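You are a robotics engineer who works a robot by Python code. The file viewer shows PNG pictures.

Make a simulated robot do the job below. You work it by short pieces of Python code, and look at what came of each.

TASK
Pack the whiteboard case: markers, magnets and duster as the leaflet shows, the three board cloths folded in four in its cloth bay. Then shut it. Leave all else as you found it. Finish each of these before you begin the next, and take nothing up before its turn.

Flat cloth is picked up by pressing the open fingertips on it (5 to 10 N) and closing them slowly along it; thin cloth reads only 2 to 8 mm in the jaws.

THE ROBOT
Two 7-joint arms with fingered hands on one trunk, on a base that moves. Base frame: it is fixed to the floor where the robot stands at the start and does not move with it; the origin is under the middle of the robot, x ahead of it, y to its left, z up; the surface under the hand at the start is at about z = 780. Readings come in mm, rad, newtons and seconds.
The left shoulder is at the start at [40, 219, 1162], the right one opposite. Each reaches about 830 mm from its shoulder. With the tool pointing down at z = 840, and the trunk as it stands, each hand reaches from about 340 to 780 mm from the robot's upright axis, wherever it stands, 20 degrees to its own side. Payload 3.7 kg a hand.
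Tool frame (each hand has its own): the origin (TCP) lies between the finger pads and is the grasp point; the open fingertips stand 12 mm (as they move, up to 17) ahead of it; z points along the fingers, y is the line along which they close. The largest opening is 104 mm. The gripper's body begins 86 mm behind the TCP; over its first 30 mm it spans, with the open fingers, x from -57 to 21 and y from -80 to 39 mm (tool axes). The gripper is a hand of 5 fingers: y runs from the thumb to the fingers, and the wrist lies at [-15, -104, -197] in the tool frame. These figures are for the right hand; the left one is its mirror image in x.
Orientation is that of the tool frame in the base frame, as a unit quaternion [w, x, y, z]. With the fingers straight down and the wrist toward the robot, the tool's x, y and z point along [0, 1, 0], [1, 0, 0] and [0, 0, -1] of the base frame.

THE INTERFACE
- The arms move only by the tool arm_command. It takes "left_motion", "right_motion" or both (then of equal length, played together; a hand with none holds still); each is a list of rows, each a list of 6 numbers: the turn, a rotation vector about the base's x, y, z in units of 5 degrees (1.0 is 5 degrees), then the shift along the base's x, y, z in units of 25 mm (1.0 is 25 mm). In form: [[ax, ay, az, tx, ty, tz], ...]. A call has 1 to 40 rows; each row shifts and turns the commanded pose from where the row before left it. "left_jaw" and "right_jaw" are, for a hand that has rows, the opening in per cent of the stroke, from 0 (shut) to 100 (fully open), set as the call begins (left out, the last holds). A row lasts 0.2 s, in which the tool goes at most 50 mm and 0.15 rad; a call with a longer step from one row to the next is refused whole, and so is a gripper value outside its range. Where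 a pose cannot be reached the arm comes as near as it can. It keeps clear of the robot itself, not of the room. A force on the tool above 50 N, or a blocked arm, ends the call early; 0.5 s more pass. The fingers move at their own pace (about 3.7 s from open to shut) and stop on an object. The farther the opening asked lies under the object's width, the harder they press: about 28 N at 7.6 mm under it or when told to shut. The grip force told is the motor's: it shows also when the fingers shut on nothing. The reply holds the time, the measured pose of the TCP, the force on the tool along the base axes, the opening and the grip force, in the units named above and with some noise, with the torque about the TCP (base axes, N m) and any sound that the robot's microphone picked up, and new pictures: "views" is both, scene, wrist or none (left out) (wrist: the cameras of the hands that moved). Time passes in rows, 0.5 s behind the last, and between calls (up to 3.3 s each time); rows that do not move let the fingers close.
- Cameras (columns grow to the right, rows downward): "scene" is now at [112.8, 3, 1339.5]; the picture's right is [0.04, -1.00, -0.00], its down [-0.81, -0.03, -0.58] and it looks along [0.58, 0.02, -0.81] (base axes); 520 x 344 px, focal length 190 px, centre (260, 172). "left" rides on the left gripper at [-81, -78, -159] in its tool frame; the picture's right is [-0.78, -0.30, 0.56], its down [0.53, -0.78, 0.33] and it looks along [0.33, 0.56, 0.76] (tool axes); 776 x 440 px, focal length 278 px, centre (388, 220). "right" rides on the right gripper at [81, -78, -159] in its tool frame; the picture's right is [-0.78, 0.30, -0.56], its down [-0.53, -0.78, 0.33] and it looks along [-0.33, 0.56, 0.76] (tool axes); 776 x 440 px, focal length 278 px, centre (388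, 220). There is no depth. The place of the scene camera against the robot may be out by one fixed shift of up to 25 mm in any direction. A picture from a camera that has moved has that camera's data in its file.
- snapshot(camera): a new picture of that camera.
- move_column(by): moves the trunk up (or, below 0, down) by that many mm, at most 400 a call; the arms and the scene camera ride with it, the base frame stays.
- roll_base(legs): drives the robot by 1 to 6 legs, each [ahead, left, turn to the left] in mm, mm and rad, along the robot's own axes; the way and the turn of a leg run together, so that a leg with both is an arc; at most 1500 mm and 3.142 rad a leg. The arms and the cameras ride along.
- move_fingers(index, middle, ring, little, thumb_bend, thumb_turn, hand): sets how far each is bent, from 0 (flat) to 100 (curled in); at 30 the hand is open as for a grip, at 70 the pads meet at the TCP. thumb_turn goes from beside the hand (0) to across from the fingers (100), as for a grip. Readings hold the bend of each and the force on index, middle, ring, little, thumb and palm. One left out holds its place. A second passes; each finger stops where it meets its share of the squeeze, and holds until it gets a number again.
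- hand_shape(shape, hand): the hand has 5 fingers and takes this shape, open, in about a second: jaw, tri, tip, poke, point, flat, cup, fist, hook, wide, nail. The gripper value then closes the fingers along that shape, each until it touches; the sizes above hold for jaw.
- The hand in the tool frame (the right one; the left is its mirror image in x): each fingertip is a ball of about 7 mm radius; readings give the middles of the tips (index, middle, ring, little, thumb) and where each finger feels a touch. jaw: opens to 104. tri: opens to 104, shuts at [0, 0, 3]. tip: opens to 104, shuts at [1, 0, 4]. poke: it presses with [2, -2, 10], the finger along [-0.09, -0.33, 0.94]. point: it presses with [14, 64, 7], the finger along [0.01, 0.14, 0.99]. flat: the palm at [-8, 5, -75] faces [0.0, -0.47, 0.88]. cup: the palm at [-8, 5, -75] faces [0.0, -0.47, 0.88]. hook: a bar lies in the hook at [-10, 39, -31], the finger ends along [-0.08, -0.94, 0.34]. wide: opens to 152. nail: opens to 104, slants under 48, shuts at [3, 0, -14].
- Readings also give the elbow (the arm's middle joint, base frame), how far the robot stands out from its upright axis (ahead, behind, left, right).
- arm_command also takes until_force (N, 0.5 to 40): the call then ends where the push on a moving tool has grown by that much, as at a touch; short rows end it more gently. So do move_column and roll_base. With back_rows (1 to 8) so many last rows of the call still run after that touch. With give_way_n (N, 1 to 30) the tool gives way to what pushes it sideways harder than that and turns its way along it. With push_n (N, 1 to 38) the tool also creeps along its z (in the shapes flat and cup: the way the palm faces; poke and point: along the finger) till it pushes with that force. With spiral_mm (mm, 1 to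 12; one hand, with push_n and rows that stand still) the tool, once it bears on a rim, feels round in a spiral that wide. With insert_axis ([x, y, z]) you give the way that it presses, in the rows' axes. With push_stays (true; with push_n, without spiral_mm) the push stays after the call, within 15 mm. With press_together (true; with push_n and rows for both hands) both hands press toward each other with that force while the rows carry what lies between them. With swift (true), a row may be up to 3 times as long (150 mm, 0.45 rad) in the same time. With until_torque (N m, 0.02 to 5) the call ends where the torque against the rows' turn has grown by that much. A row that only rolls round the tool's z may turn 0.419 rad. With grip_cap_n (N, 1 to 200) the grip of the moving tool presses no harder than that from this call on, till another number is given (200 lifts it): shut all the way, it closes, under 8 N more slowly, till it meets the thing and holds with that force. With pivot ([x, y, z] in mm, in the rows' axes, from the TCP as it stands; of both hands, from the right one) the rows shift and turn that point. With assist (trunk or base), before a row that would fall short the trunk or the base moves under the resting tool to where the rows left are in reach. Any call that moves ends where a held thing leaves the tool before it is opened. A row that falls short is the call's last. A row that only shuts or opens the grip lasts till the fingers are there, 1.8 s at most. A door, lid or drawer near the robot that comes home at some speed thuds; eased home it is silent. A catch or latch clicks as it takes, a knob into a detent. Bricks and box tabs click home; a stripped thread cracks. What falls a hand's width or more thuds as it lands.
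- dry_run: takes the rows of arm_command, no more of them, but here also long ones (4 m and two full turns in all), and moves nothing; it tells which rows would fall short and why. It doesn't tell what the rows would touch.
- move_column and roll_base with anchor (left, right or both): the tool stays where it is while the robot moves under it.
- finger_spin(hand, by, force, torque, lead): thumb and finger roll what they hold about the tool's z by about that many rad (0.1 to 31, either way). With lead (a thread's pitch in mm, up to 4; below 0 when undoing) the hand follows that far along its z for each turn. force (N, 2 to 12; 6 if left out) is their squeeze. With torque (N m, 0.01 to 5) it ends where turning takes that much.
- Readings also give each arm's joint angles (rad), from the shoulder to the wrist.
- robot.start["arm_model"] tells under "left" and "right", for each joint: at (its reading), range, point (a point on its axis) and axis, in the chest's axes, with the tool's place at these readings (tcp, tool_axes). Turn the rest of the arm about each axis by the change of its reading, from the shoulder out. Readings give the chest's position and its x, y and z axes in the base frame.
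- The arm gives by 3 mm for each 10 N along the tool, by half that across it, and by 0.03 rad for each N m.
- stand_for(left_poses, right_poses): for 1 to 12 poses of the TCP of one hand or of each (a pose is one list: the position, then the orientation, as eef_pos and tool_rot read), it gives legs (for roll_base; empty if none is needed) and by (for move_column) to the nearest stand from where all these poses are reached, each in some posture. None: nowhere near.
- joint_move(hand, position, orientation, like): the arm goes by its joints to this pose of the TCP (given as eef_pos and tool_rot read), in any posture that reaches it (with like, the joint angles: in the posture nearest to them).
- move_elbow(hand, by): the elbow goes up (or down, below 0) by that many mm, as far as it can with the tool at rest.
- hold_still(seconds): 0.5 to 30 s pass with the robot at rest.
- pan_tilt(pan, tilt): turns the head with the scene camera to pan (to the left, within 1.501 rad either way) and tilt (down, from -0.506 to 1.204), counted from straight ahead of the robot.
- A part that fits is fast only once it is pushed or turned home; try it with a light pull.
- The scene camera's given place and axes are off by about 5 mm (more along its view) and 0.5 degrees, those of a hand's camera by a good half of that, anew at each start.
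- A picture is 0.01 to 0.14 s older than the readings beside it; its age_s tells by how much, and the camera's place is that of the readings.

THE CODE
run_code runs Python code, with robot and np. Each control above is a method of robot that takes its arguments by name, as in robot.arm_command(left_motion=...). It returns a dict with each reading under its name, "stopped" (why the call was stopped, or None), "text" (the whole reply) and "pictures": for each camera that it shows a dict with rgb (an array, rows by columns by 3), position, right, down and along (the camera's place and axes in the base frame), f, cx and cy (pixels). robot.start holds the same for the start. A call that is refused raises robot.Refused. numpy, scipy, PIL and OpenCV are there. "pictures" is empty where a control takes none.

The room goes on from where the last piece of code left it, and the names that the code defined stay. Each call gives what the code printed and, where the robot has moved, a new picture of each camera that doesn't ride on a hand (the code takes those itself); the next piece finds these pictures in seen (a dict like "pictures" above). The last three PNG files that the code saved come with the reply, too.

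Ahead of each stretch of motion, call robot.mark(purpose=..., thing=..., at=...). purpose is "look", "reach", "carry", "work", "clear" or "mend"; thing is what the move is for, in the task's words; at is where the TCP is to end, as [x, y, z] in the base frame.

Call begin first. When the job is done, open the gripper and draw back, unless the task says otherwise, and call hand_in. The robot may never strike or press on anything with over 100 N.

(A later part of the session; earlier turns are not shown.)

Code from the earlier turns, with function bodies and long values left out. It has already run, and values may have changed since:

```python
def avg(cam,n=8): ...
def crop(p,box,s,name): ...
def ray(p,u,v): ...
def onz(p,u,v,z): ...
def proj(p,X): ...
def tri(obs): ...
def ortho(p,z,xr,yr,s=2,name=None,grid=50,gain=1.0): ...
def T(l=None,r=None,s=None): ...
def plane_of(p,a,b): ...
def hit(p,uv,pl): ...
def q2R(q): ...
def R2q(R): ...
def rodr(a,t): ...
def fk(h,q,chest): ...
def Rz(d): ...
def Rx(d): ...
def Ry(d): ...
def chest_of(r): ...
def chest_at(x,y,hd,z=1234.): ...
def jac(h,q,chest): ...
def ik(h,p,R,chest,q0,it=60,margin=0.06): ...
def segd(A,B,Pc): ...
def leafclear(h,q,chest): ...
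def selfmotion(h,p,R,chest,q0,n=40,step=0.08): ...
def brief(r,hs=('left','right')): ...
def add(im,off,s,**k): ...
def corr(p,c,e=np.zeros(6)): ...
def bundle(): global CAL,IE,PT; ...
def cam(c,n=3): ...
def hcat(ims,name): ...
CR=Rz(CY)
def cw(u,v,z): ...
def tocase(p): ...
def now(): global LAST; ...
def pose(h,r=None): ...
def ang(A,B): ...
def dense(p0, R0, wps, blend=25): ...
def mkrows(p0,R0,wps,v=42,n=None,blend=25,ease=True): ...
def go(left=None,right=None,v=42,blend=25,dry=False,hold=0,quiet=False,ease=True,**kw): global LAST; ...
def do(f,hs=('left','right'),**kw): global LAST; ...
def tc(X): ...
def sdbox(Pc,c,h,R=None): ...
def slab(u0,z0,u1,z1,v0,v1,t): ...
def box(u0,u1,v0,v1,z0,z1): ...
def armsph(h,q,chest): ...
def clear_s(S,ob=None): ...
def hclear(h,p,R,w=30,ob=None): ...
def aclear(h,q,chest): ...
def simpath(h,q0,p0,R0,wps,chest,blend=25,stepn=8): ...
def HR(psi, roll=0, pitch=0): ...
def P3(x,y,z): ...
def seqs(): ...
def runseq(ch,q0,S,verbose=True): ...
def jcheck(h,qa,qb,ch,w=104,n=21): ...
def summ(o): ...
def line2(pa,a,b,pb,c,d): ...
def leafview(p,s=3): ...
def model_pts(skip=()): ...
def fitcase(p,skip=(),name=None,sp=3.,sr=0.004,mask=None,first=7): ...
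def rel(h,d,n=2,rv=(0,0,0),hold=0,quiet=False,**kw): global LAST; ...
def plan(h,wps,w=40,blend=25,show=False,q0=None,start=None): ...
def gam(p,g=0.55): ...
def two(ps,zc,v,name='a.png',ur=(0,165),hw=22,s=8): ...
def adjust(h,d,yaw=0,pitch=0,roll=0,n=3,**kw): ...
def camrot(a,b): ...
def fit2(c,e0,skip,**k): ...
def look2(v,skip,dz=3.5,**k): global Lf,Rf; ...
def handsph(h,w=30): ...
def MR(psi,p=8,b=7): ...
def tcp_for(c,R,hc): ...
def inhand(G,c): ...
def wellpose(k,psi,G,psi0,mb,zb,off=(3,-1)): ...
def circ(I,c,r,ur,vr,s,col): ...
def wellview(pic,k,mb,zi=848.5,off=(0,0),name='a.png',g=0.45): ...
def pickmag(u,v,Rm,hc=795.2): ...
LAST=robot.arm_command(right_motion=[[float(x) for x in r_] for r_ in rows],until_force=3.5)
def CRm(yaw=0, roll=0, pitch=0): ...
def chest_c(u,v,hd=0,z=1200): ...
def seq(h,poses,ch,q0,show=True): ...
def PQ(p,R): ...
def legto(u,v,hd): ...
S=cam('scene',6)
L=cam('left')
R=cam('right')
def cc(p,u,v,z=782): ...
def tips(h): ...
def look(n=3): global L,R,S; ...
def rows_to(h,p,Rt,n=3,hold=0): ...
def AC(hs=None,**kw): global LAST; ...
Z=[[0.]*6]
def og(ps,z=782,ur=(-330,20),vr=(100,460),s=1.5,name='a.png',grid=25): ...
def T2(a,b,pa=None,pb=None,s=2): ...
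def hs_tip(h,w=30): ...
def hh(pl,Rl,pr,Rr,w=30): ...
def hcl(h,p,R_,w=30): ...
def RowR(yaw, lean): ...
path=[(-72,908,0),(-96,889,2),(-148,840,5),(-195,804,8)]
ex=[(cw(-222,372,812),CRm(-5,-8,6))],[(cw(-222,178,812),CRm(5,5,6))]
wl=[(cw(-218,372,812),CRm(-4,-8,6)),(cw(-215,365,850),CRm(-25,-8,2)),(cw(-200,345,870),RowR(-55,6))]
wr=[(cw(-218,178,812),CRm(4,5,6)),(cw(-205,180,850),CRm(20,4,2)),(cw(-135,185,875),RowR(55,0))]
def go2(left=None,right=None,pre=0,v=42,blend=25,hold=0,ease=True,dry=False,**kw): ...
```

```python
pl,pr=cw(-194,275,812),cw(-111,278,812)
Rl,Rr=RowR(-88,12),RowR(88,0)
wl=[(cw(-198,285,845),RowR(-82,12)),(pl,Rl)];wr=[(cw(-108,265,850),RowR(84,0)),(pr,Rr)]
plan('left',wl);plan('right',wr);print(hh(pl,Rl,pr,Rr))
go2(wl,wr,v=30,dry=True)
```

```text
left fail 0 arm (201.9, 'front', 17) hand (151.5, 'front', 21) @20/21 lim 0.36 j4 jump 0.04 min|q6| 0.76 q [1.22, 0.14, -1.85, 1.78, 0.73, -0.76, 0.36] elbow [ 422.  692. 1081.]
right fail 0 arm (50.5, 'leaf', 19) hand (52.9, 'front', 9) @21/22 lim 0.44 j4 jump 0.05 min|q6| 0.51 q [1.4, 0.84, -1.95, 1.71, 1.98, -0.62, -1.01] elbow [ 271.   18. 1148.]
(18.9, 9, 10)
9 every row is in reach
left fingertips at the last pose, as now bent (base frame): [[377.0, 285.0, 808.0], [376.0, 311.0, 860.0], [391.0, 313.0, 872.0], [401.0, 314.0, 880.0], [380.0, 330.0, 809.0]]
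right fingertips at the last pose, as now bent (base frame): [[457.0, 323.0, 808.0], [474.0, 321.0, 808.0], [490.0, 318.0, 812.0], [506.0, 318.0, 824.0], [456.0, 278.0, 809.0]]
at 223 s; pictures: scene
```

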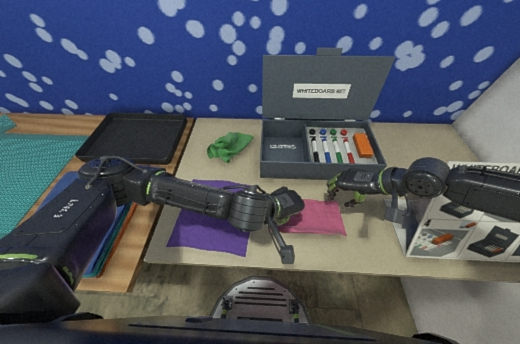

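```python
robot.mark(purpose='reach',thing='pink board cloth',at=[float(x) for x in cw(-111,278,795).round()])
do('hand_shape',('right',),shape='tip',hand='right')
r=go2(wl,wr,v=24,hold=1,left_jaw=34,right_jaw=34,grip_cap_n=10)
for h in('left','right'):print(tc(pose(h)[0]),tips(h)[[0,4]].round(1).tolist())
look()
og([L,R,S],785,s=1.45)
```

```text
t=223.5 stopped=None base=[63.7, 490.7, -0.113] chest=[63.6, 486.2, 1193.9]
 right pos=[426.2, 210.5, 874.8] F=[-0.5, -0.5, -0.1] w=103.2 gf=0.1 ff=[0.0, 0.1, 0.0, 0.0, 0.0, 0.0] elbow=[153.9, -43.0, 1191.9] q=[1.642, 1.272, -2.098, 2.086, 1.466, -0.515, -0.183]
t=226.4 stopped=None base=[63.7, 490.7, -0.113] chest=[64.3, 486.3, 1194.2]
 left pos=[377.5, 307.8, 812.3] F=[0.2, 0.7, -0.4] w=33.9 gf=0.1 ff=[0.0, 0.0, 0.0, 0.0, 0.0, 0.1] elbow=[421.9, 693.0, 1080.9] q=[1.22, 0.138, -1.847, 1.796, 0.721, -0.777, 0.367]
 right pos=[459.8, 300.4, 812.0] F=[-0.1, -0.3, 0.1] w=36.0 gf=0.0 ff=[0.0, 0.0, 0.0, 0.0, 0.1, 0.1] elbow=[271.0, 18.0, 1149.0] q=[1.398, 0.846, -1.948, 1.721, 1.965, -0.625, -0.995]
 extra: {"left joints allow a turn about the tool's z of": [1.571, -1.745], "right joints allow a turn about the tool's z of": [0.175, -2.618]}
[-193.9  275.6  812.3] [[-192.2, 252.9, 809.3], [-194.5, 302.0, 809.9]]
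[-111.3  277.6  812. ] [[-111.3, 301.3, 808.0], [-112.4, 251.8, 809.0]]
at 226 s; pictures: scene, l.png, r.png, a.png
```

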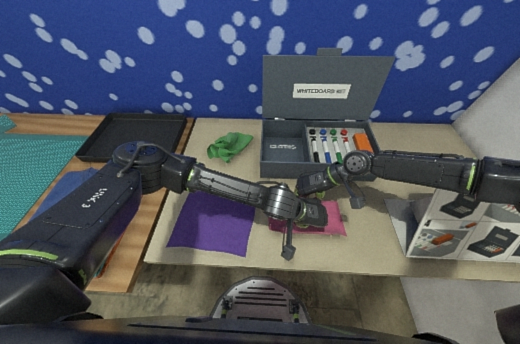

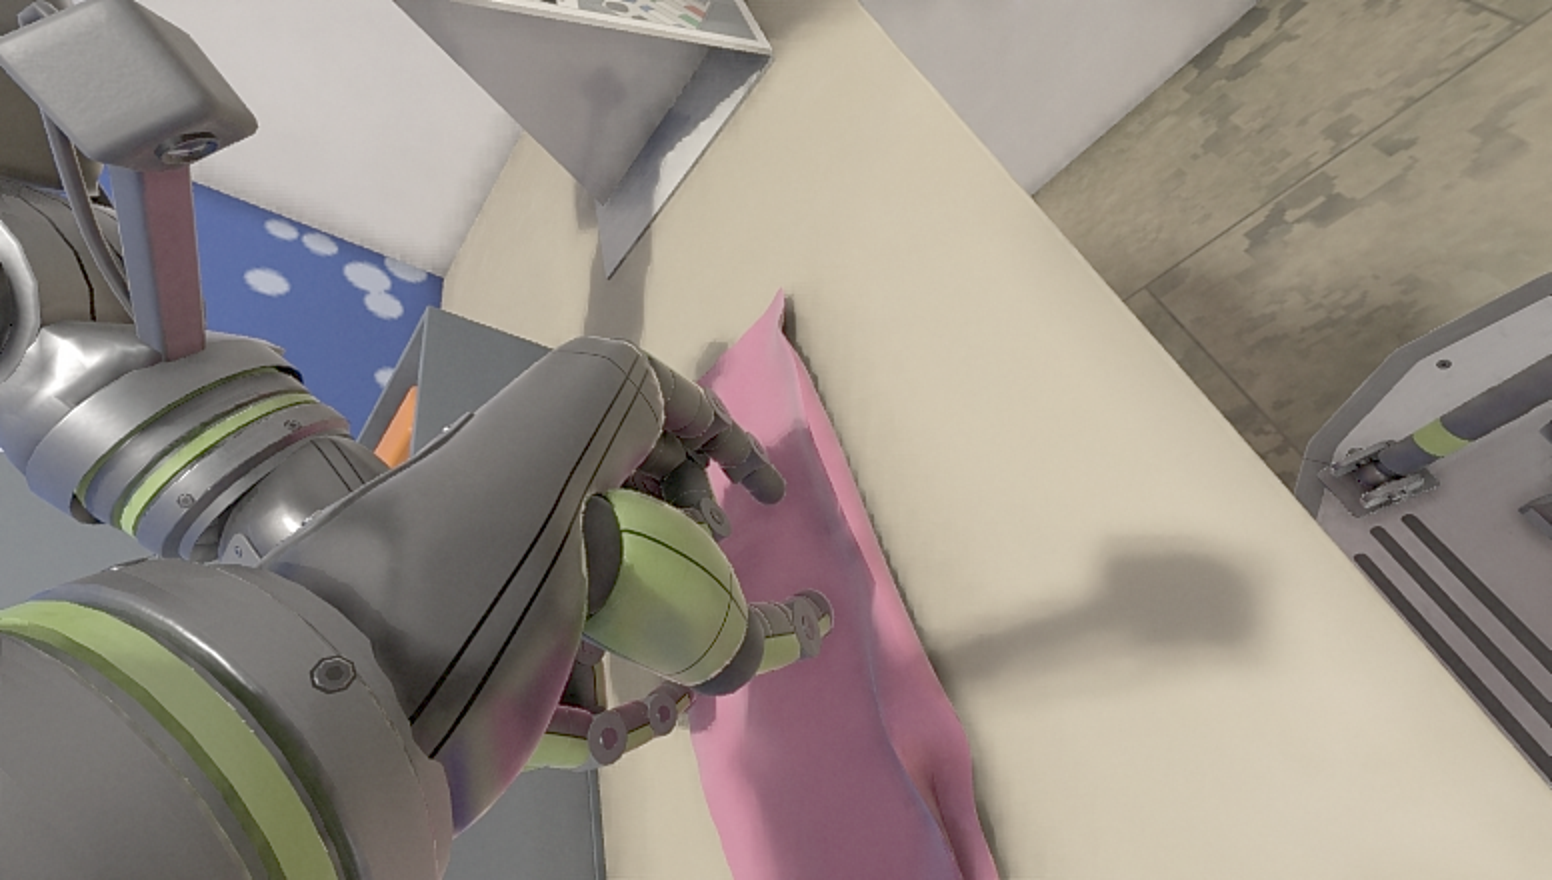

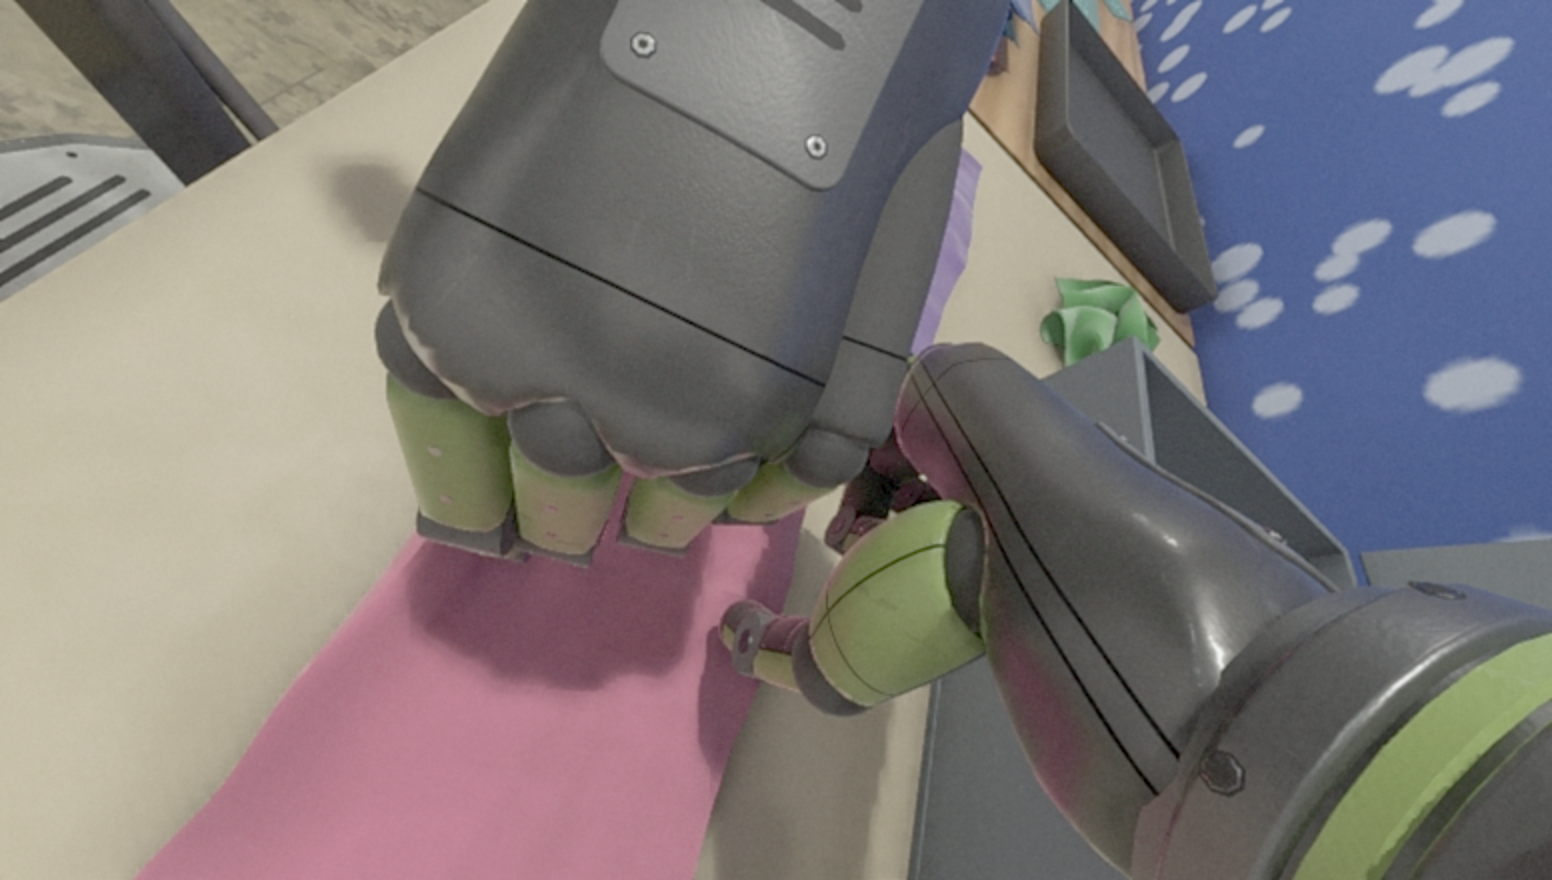

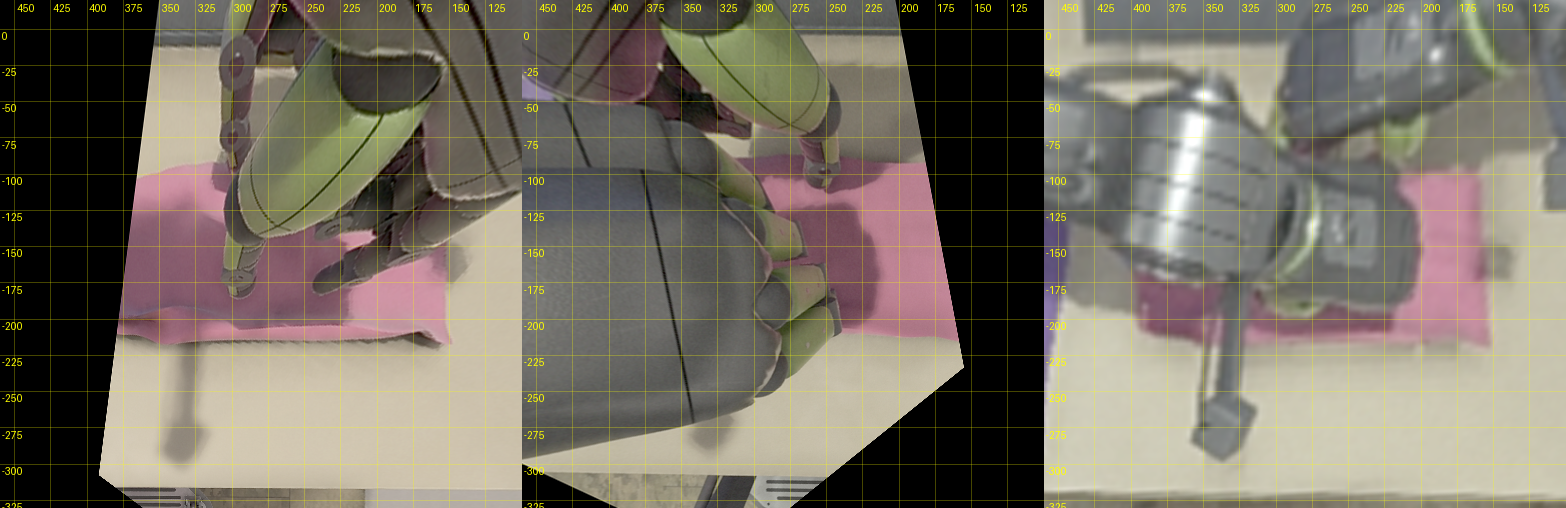

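```python
r=AC(left_motion=rows_to('left',cw(-196,273.5,802),RowR(-88,12),2,4),right_motion=rows_to('right',cw(-111,279,801),RowR(88,0)@Rx(0),2,4),push_n=6)
for h in('left','right'):print(tc(pose(h)[0]),tips(h)[[0,4]].round(1).tolist())
robot.mark(purpose='work',thing='pink board cloth',at=[float(x) for x in pose('right')[0].round()])
r=AC(left_motion=Z*3,right_motion=Z*3,push_n=6,left_jaw=0,right_jaw=0,grip_cap_n=10)
for h in('left','right'):print(tc(pose(h)[0]),LAST[h+'_fingertips'][0],LAST[h+'_fingertips'][4])
look()
og([L,R,S],785,s=1.45)
```

```text
t=228.1 stopped=None base=[63.6, 490.7, -0.113] chest=[62.7, 486.9, 1194.3]
 left pos=[376.7, 304.7, 793.0] F=[-0.4, 1.6, 6.2] w=36.4 gf=0.1 ff=[0.0, 0.0, 0.0, 0.1, 4.2, 0.0] elbow=[417.0, 691.0, 1067.9] q=[1.178, 0.127, -1.862, 1.745, 0.684, -0.738, 0.349]
 right pos=[460.8, 301.9, 794.2] F=[-1.2, -1.8, 8.2] w=32.5 gf=0.1 ff=[0.1, 0.0, 0.1, 0.0, 0.0, 0.0] elbow=[272.8, 21.9, 1138.2] q=[1.351, 0.826, -1.941, 1.684, 1.953, -0.6, -1.019]
 extra: {'left_mean force': [-0.44, 1.07, 4.34], 'left_touch': [None, None, None, None, [-3.1, -28.3, 12.6]], 'right_mean force': [-0.67, -0.93, 5.09], "left joints allow a turn about the tool's z of": [0.349, -1.571], "right joints allow a turn about the tool's z of": [0.175, -2.618]}
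[-194.4  272.4  793. ] [[-192.8, 249.6, 790.2], [-194.7, 298.8, 790.4]]
[-110.5  279.2  794.2] [[-110.4, 302.9, 790.2], [-110.9, 254.1, 791.5]]
t=231.0 stopped=None base=[63.7, 490.7, -0.113] chest=[63.8, 486.6, 1194.4]
 left pos=[380.0, 304.2, 794.7] F=[3.7, -0.4, 6.7] w=0.0 gf=9.7 ff=[0.0, 0.0, 0.1, 0.0, 0.1, 0.0] elbow=[417.1, 692.0, 1068.9] q=[1.178, 0.131, -1.859, 1.747, 0.679, -0.737, 0.351]
 right pos=[460.5, 302.3, 794.8] F=[-1.8, -0.5, 5.0] w=0.0 gf=10.3 ff=[0.0, 0.0, 0.1, 0.0, 0.0, 0.0] elbow=[272.8, 21.9, 1138.2] q=[1.351, 0.827, -1.937, 1.689, 1.951, -0.602, -1.016]
 extra: {'left_mean force': [3.04, -0.24, 6.81], 'right_mean force': [-1.3, -0.64, 6.02], "left joints allow a turn about the tool's z of": [0.349, -1.571], "right joints allow a turn about the tool's z of": [0.175, -2.618]}
[-191.1  272.3  794.7] [-5.1, 4.9, 5.1] [-1.6, -10.3, 3.6]
[-110.9  279.5  794.8] [5.7, 4.3, 4.9] [0.3, -10.3, 3.9]
at 231 s; pictures: scene, l.png, r.png, a.png
```

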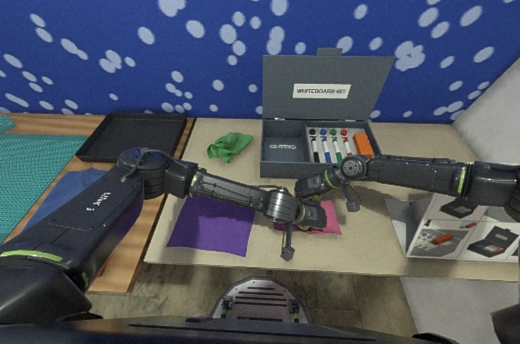

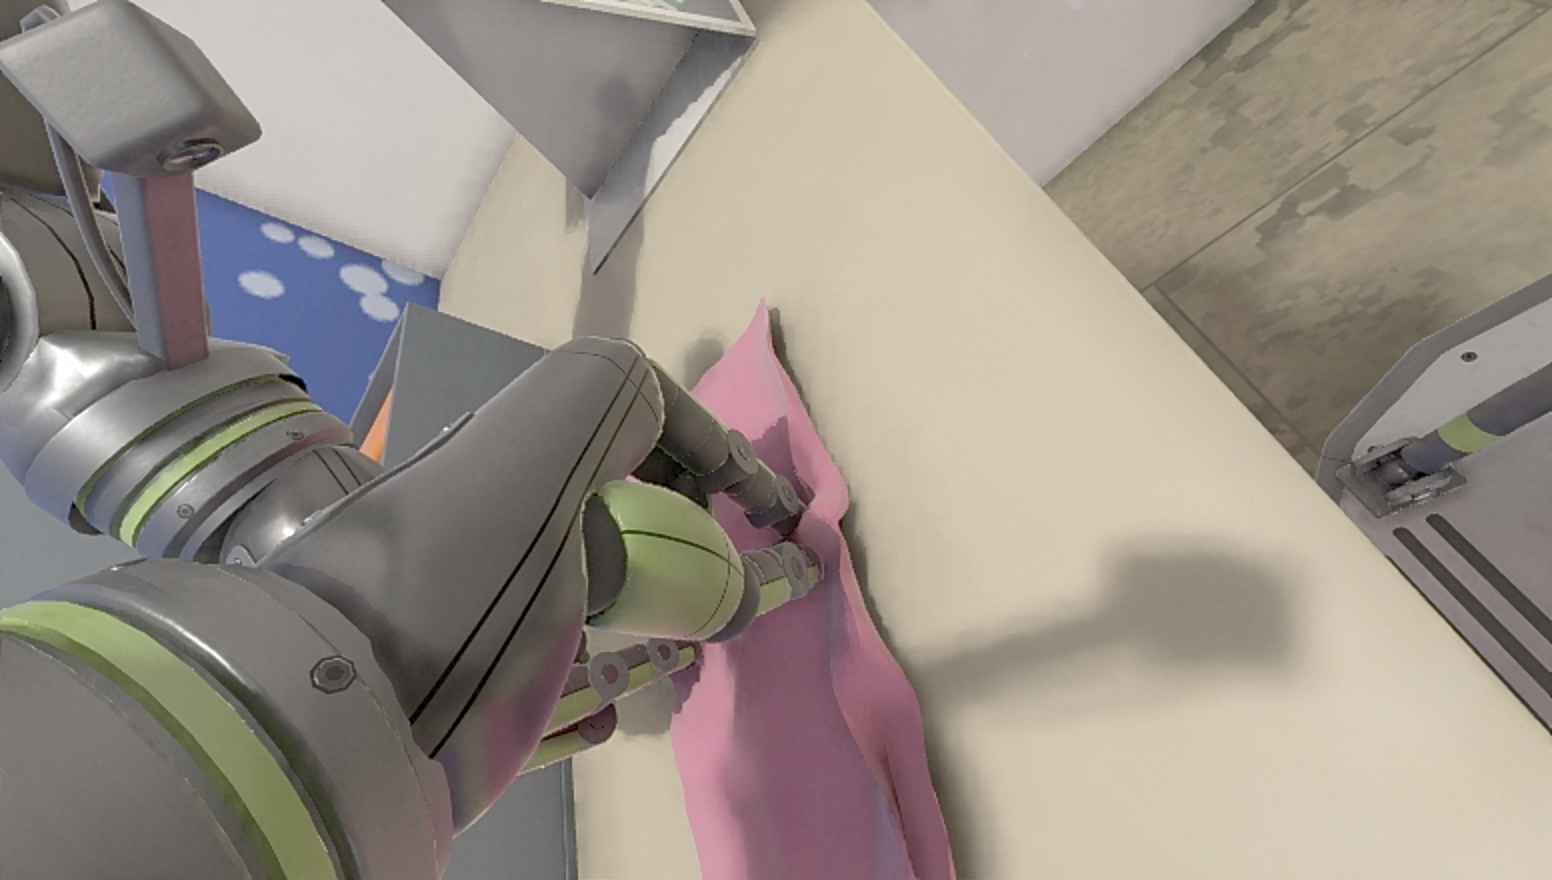

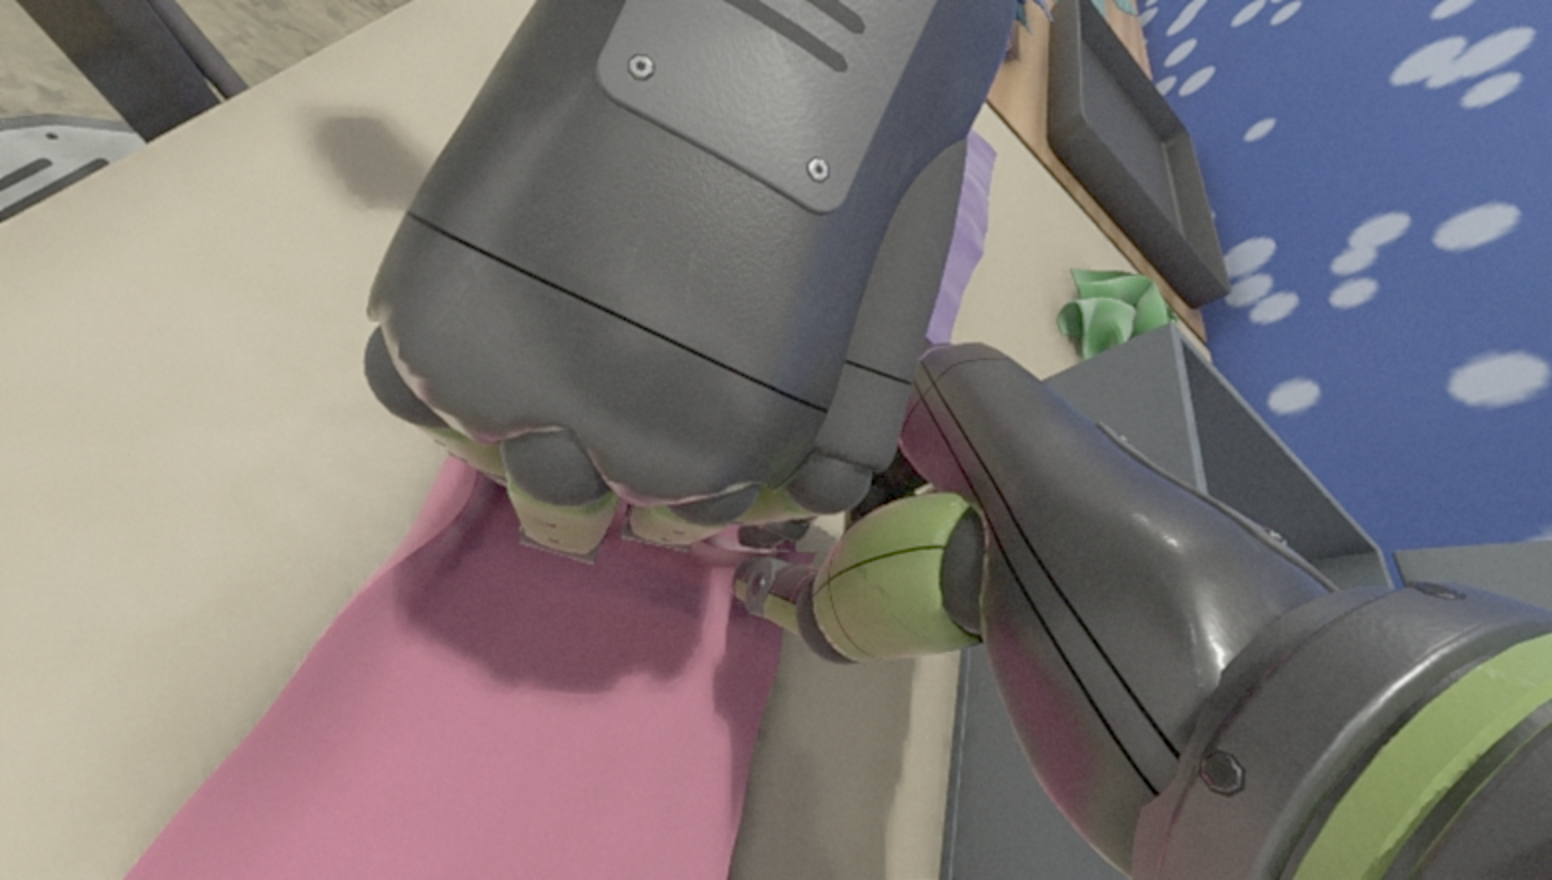

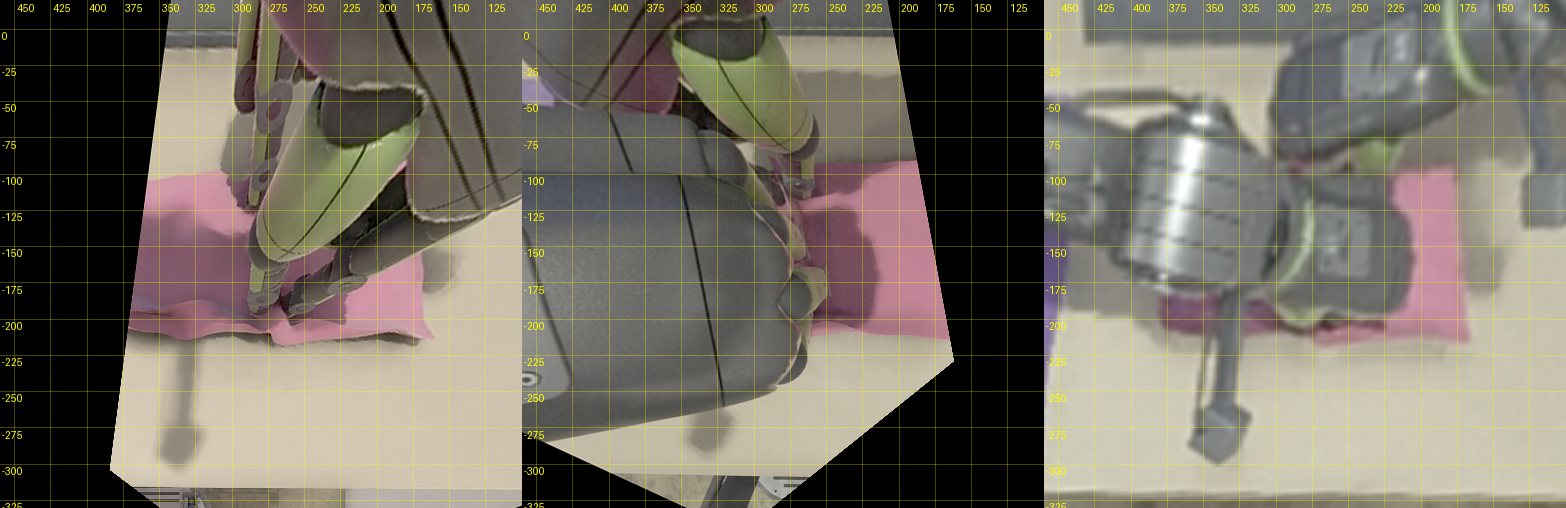

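```python
(pl,Rl),(pr,Rr)=pose('left'),pose('right')
pl=cw(-192,273,794);pr=cw(-110.5,279,794)
robot.mark(purpose='work',thing='pink board cloth',at=[float(x) for x in (pr+[0,0,60]).round()])
r=go2([(pl+[0,0,60],Rl)],[(pr+[0,0,60],Rr)],v=13)
for h in('left','right'):print(tc(pose(h)[0]),LAST[h+'_fingertips'][0],LAST[h+'_fingertips'][4])
look()
crop(gam(S),(220,130,420,280),6,'s.png')
```

```text
t=232.9 stopped=None base=[63.7, 490.7, -0.113] chest=[64.2, 486.3, 1194.4]
 left pos=[376.9, 305.5, 850.2] F=[0.7, 0.3, -0.4] w=0.0 gf=4.6 ff=[0.0, 0.1, 0.0, 0.1, 0.1, 0.1] elbow=[429.0, 694.9, 1101.1] q=[1.283, 0.147, -1.794, 1.864, 0.789, -0.833, 0.36]
 right pos=[460.0, 301.2, 851.9] F=[-1.4, -0.3, -0.3] w=0.0 gf=9.9 ff=[0.0, 0.0, 0.1, 0.0, 0.0, 0.0] elbow=[262.0, 9.0, 1165.1] q=[1.459, 0.89, -1.901, 1.796, 1.937, -0.695, -0.916]
 extra: {"left joints allow a turn about the tool's z of": [1.571, -1.745], "right joints allow a turn about the tool's z of": [0.175, -2.618]}
[-194.3  273.3  850.2] [-2.5, 6.5, 5.1] [1.1, -10.3, 3.9]
[-111.2  278.4  851.9] [6.2, 4.3, 4.6] [0.1, -10.5, 3.3]
at 233 s; pictures: scene, l.png, r.png, s.png
```

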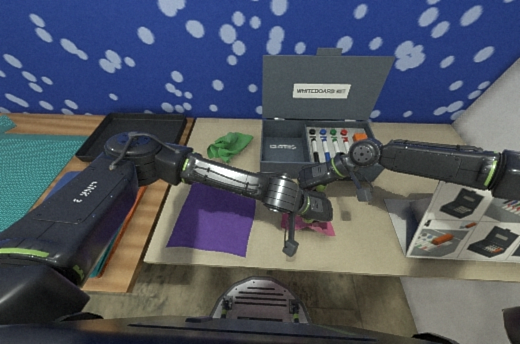

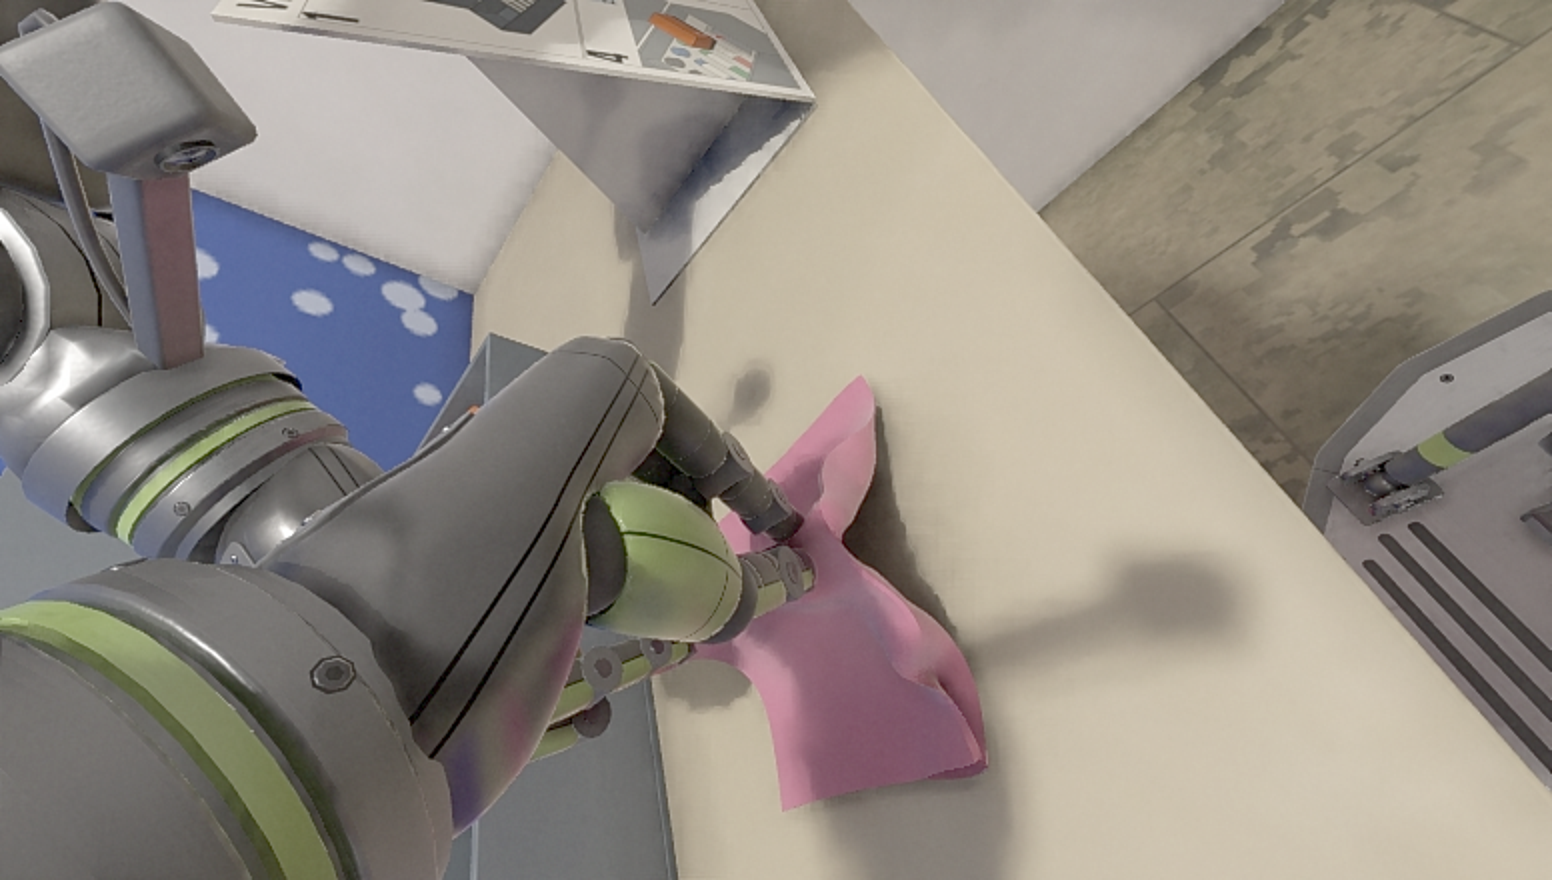

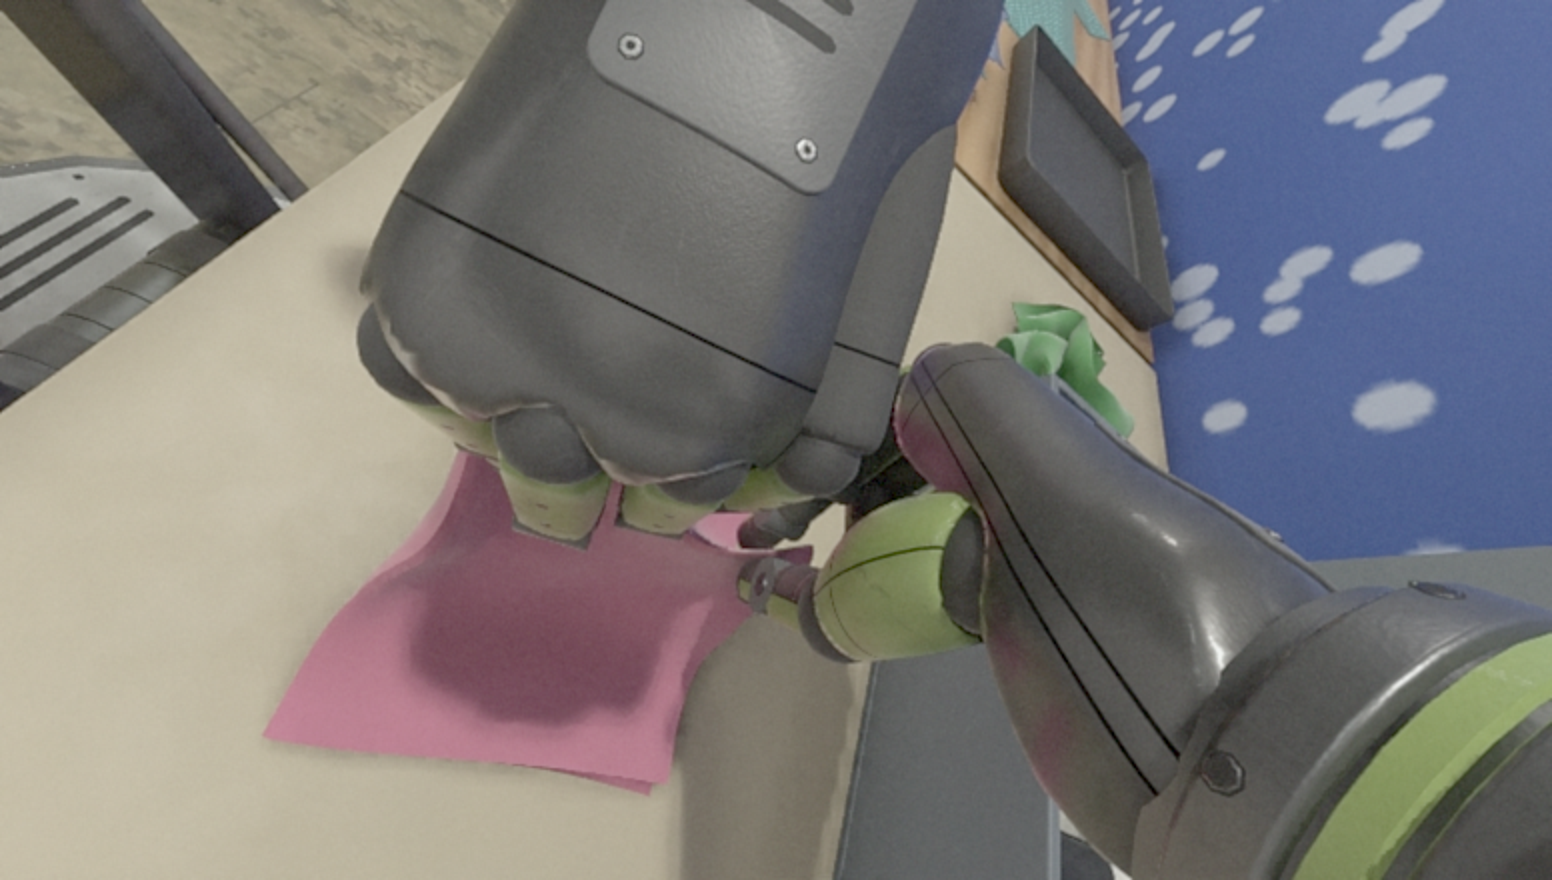

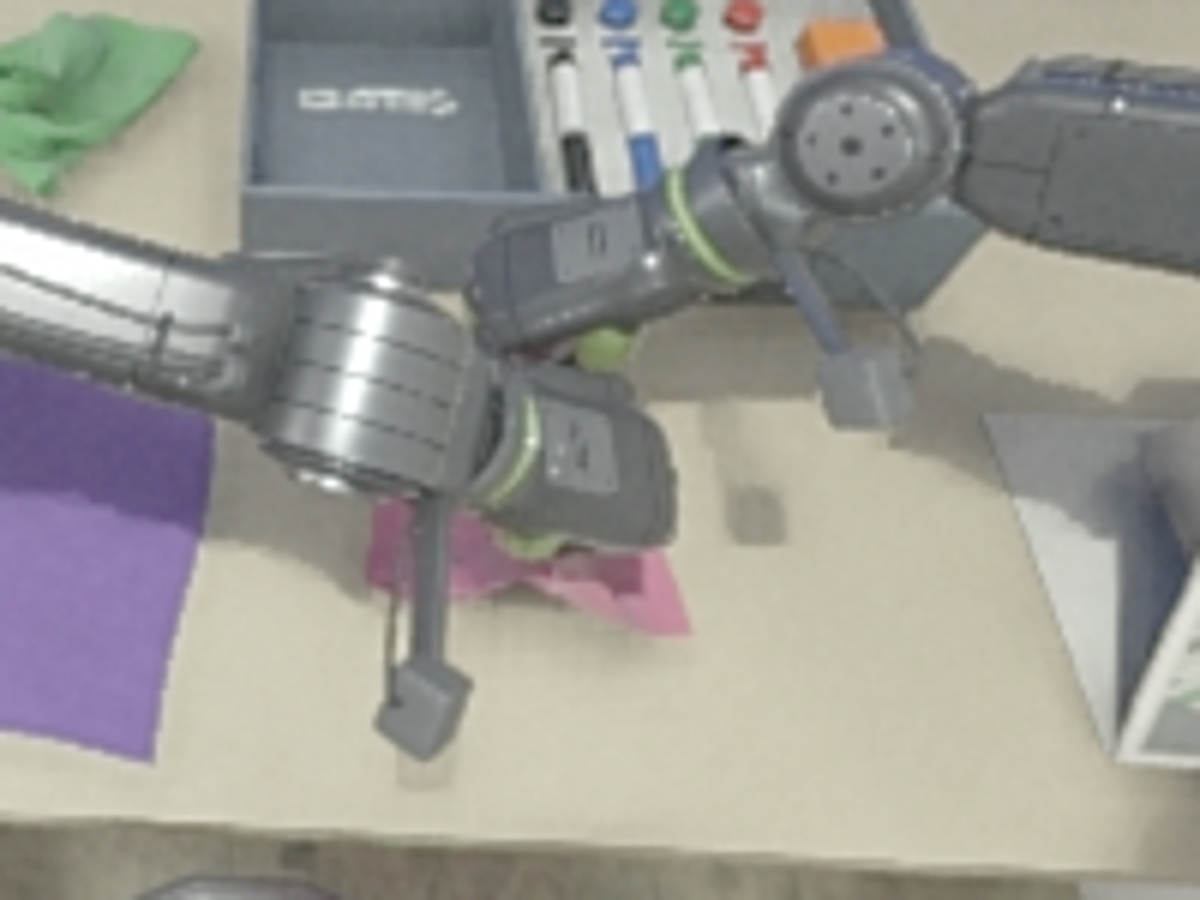

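```python
robot.mark(purpose='carry',thing='pink board cloth',at=[float(x) for x in cw(-100,330,960).round()])
dl=[(0,0,115),(10,50,165)]
r=go2([(pl+CR@np.array(d),Rl) for d in dl],[(pr+CR@np.array(d),Rr) for d in dl],v=18,blend=20,hold=1)
for h in('left','right'):print(tc(pose(h)[0]),LAST[h+'_fingertips'][0],LAST[h+'_fingertips'][4])
look()
crop(gam(S),(220,130,420,280),6,'s.png')
```

```text
t=235.3 stopped=None base=[63.7, 490.7, -0.113] chest=[64.8, 486.6, 1193.6]
 left pos=[394.8, 353.8, 959.0] F=[1.0, -0.1, -0.7] w=0.0 gf=4.2 ff=[0.1, 0.1, 0.0, 0.0, 0.1, 0.1] elbow=[438.9, 749.9, 1176.9] q=[1.52, 0.326, -1.662, 2.073, 1.094, -0.904, 0.284]
 right pos=[476.9, 350.5, 958.3] F=[-1.0, -0.7, 0.0] w=0.0 gf=10.3 ff=[0.1, 0.0, 0.1, 0.1, 0.1, 0.0] elbow=[287.1, 28.1, 1220.0] q=[1.705, 0.796, -1.866, 1.861, 1.995, -0.805, -0.684]
 extra: {"left joints allow a turn about the tool's z of": [1.571, -2.443], "right joints allow a turn about the tool's z of": [0.349, -2.793]}
[-182.   323.3  959. ] [-2.5, 6.5, 5.1] [1.1, -10.3, 3.9]
[-100.   329.3  958.3] [6.2, 4.3, 4.6] [-0.7, -9.4, 3.8]
at 237 s; pictures: scene, l.png, r.png, s.png
```

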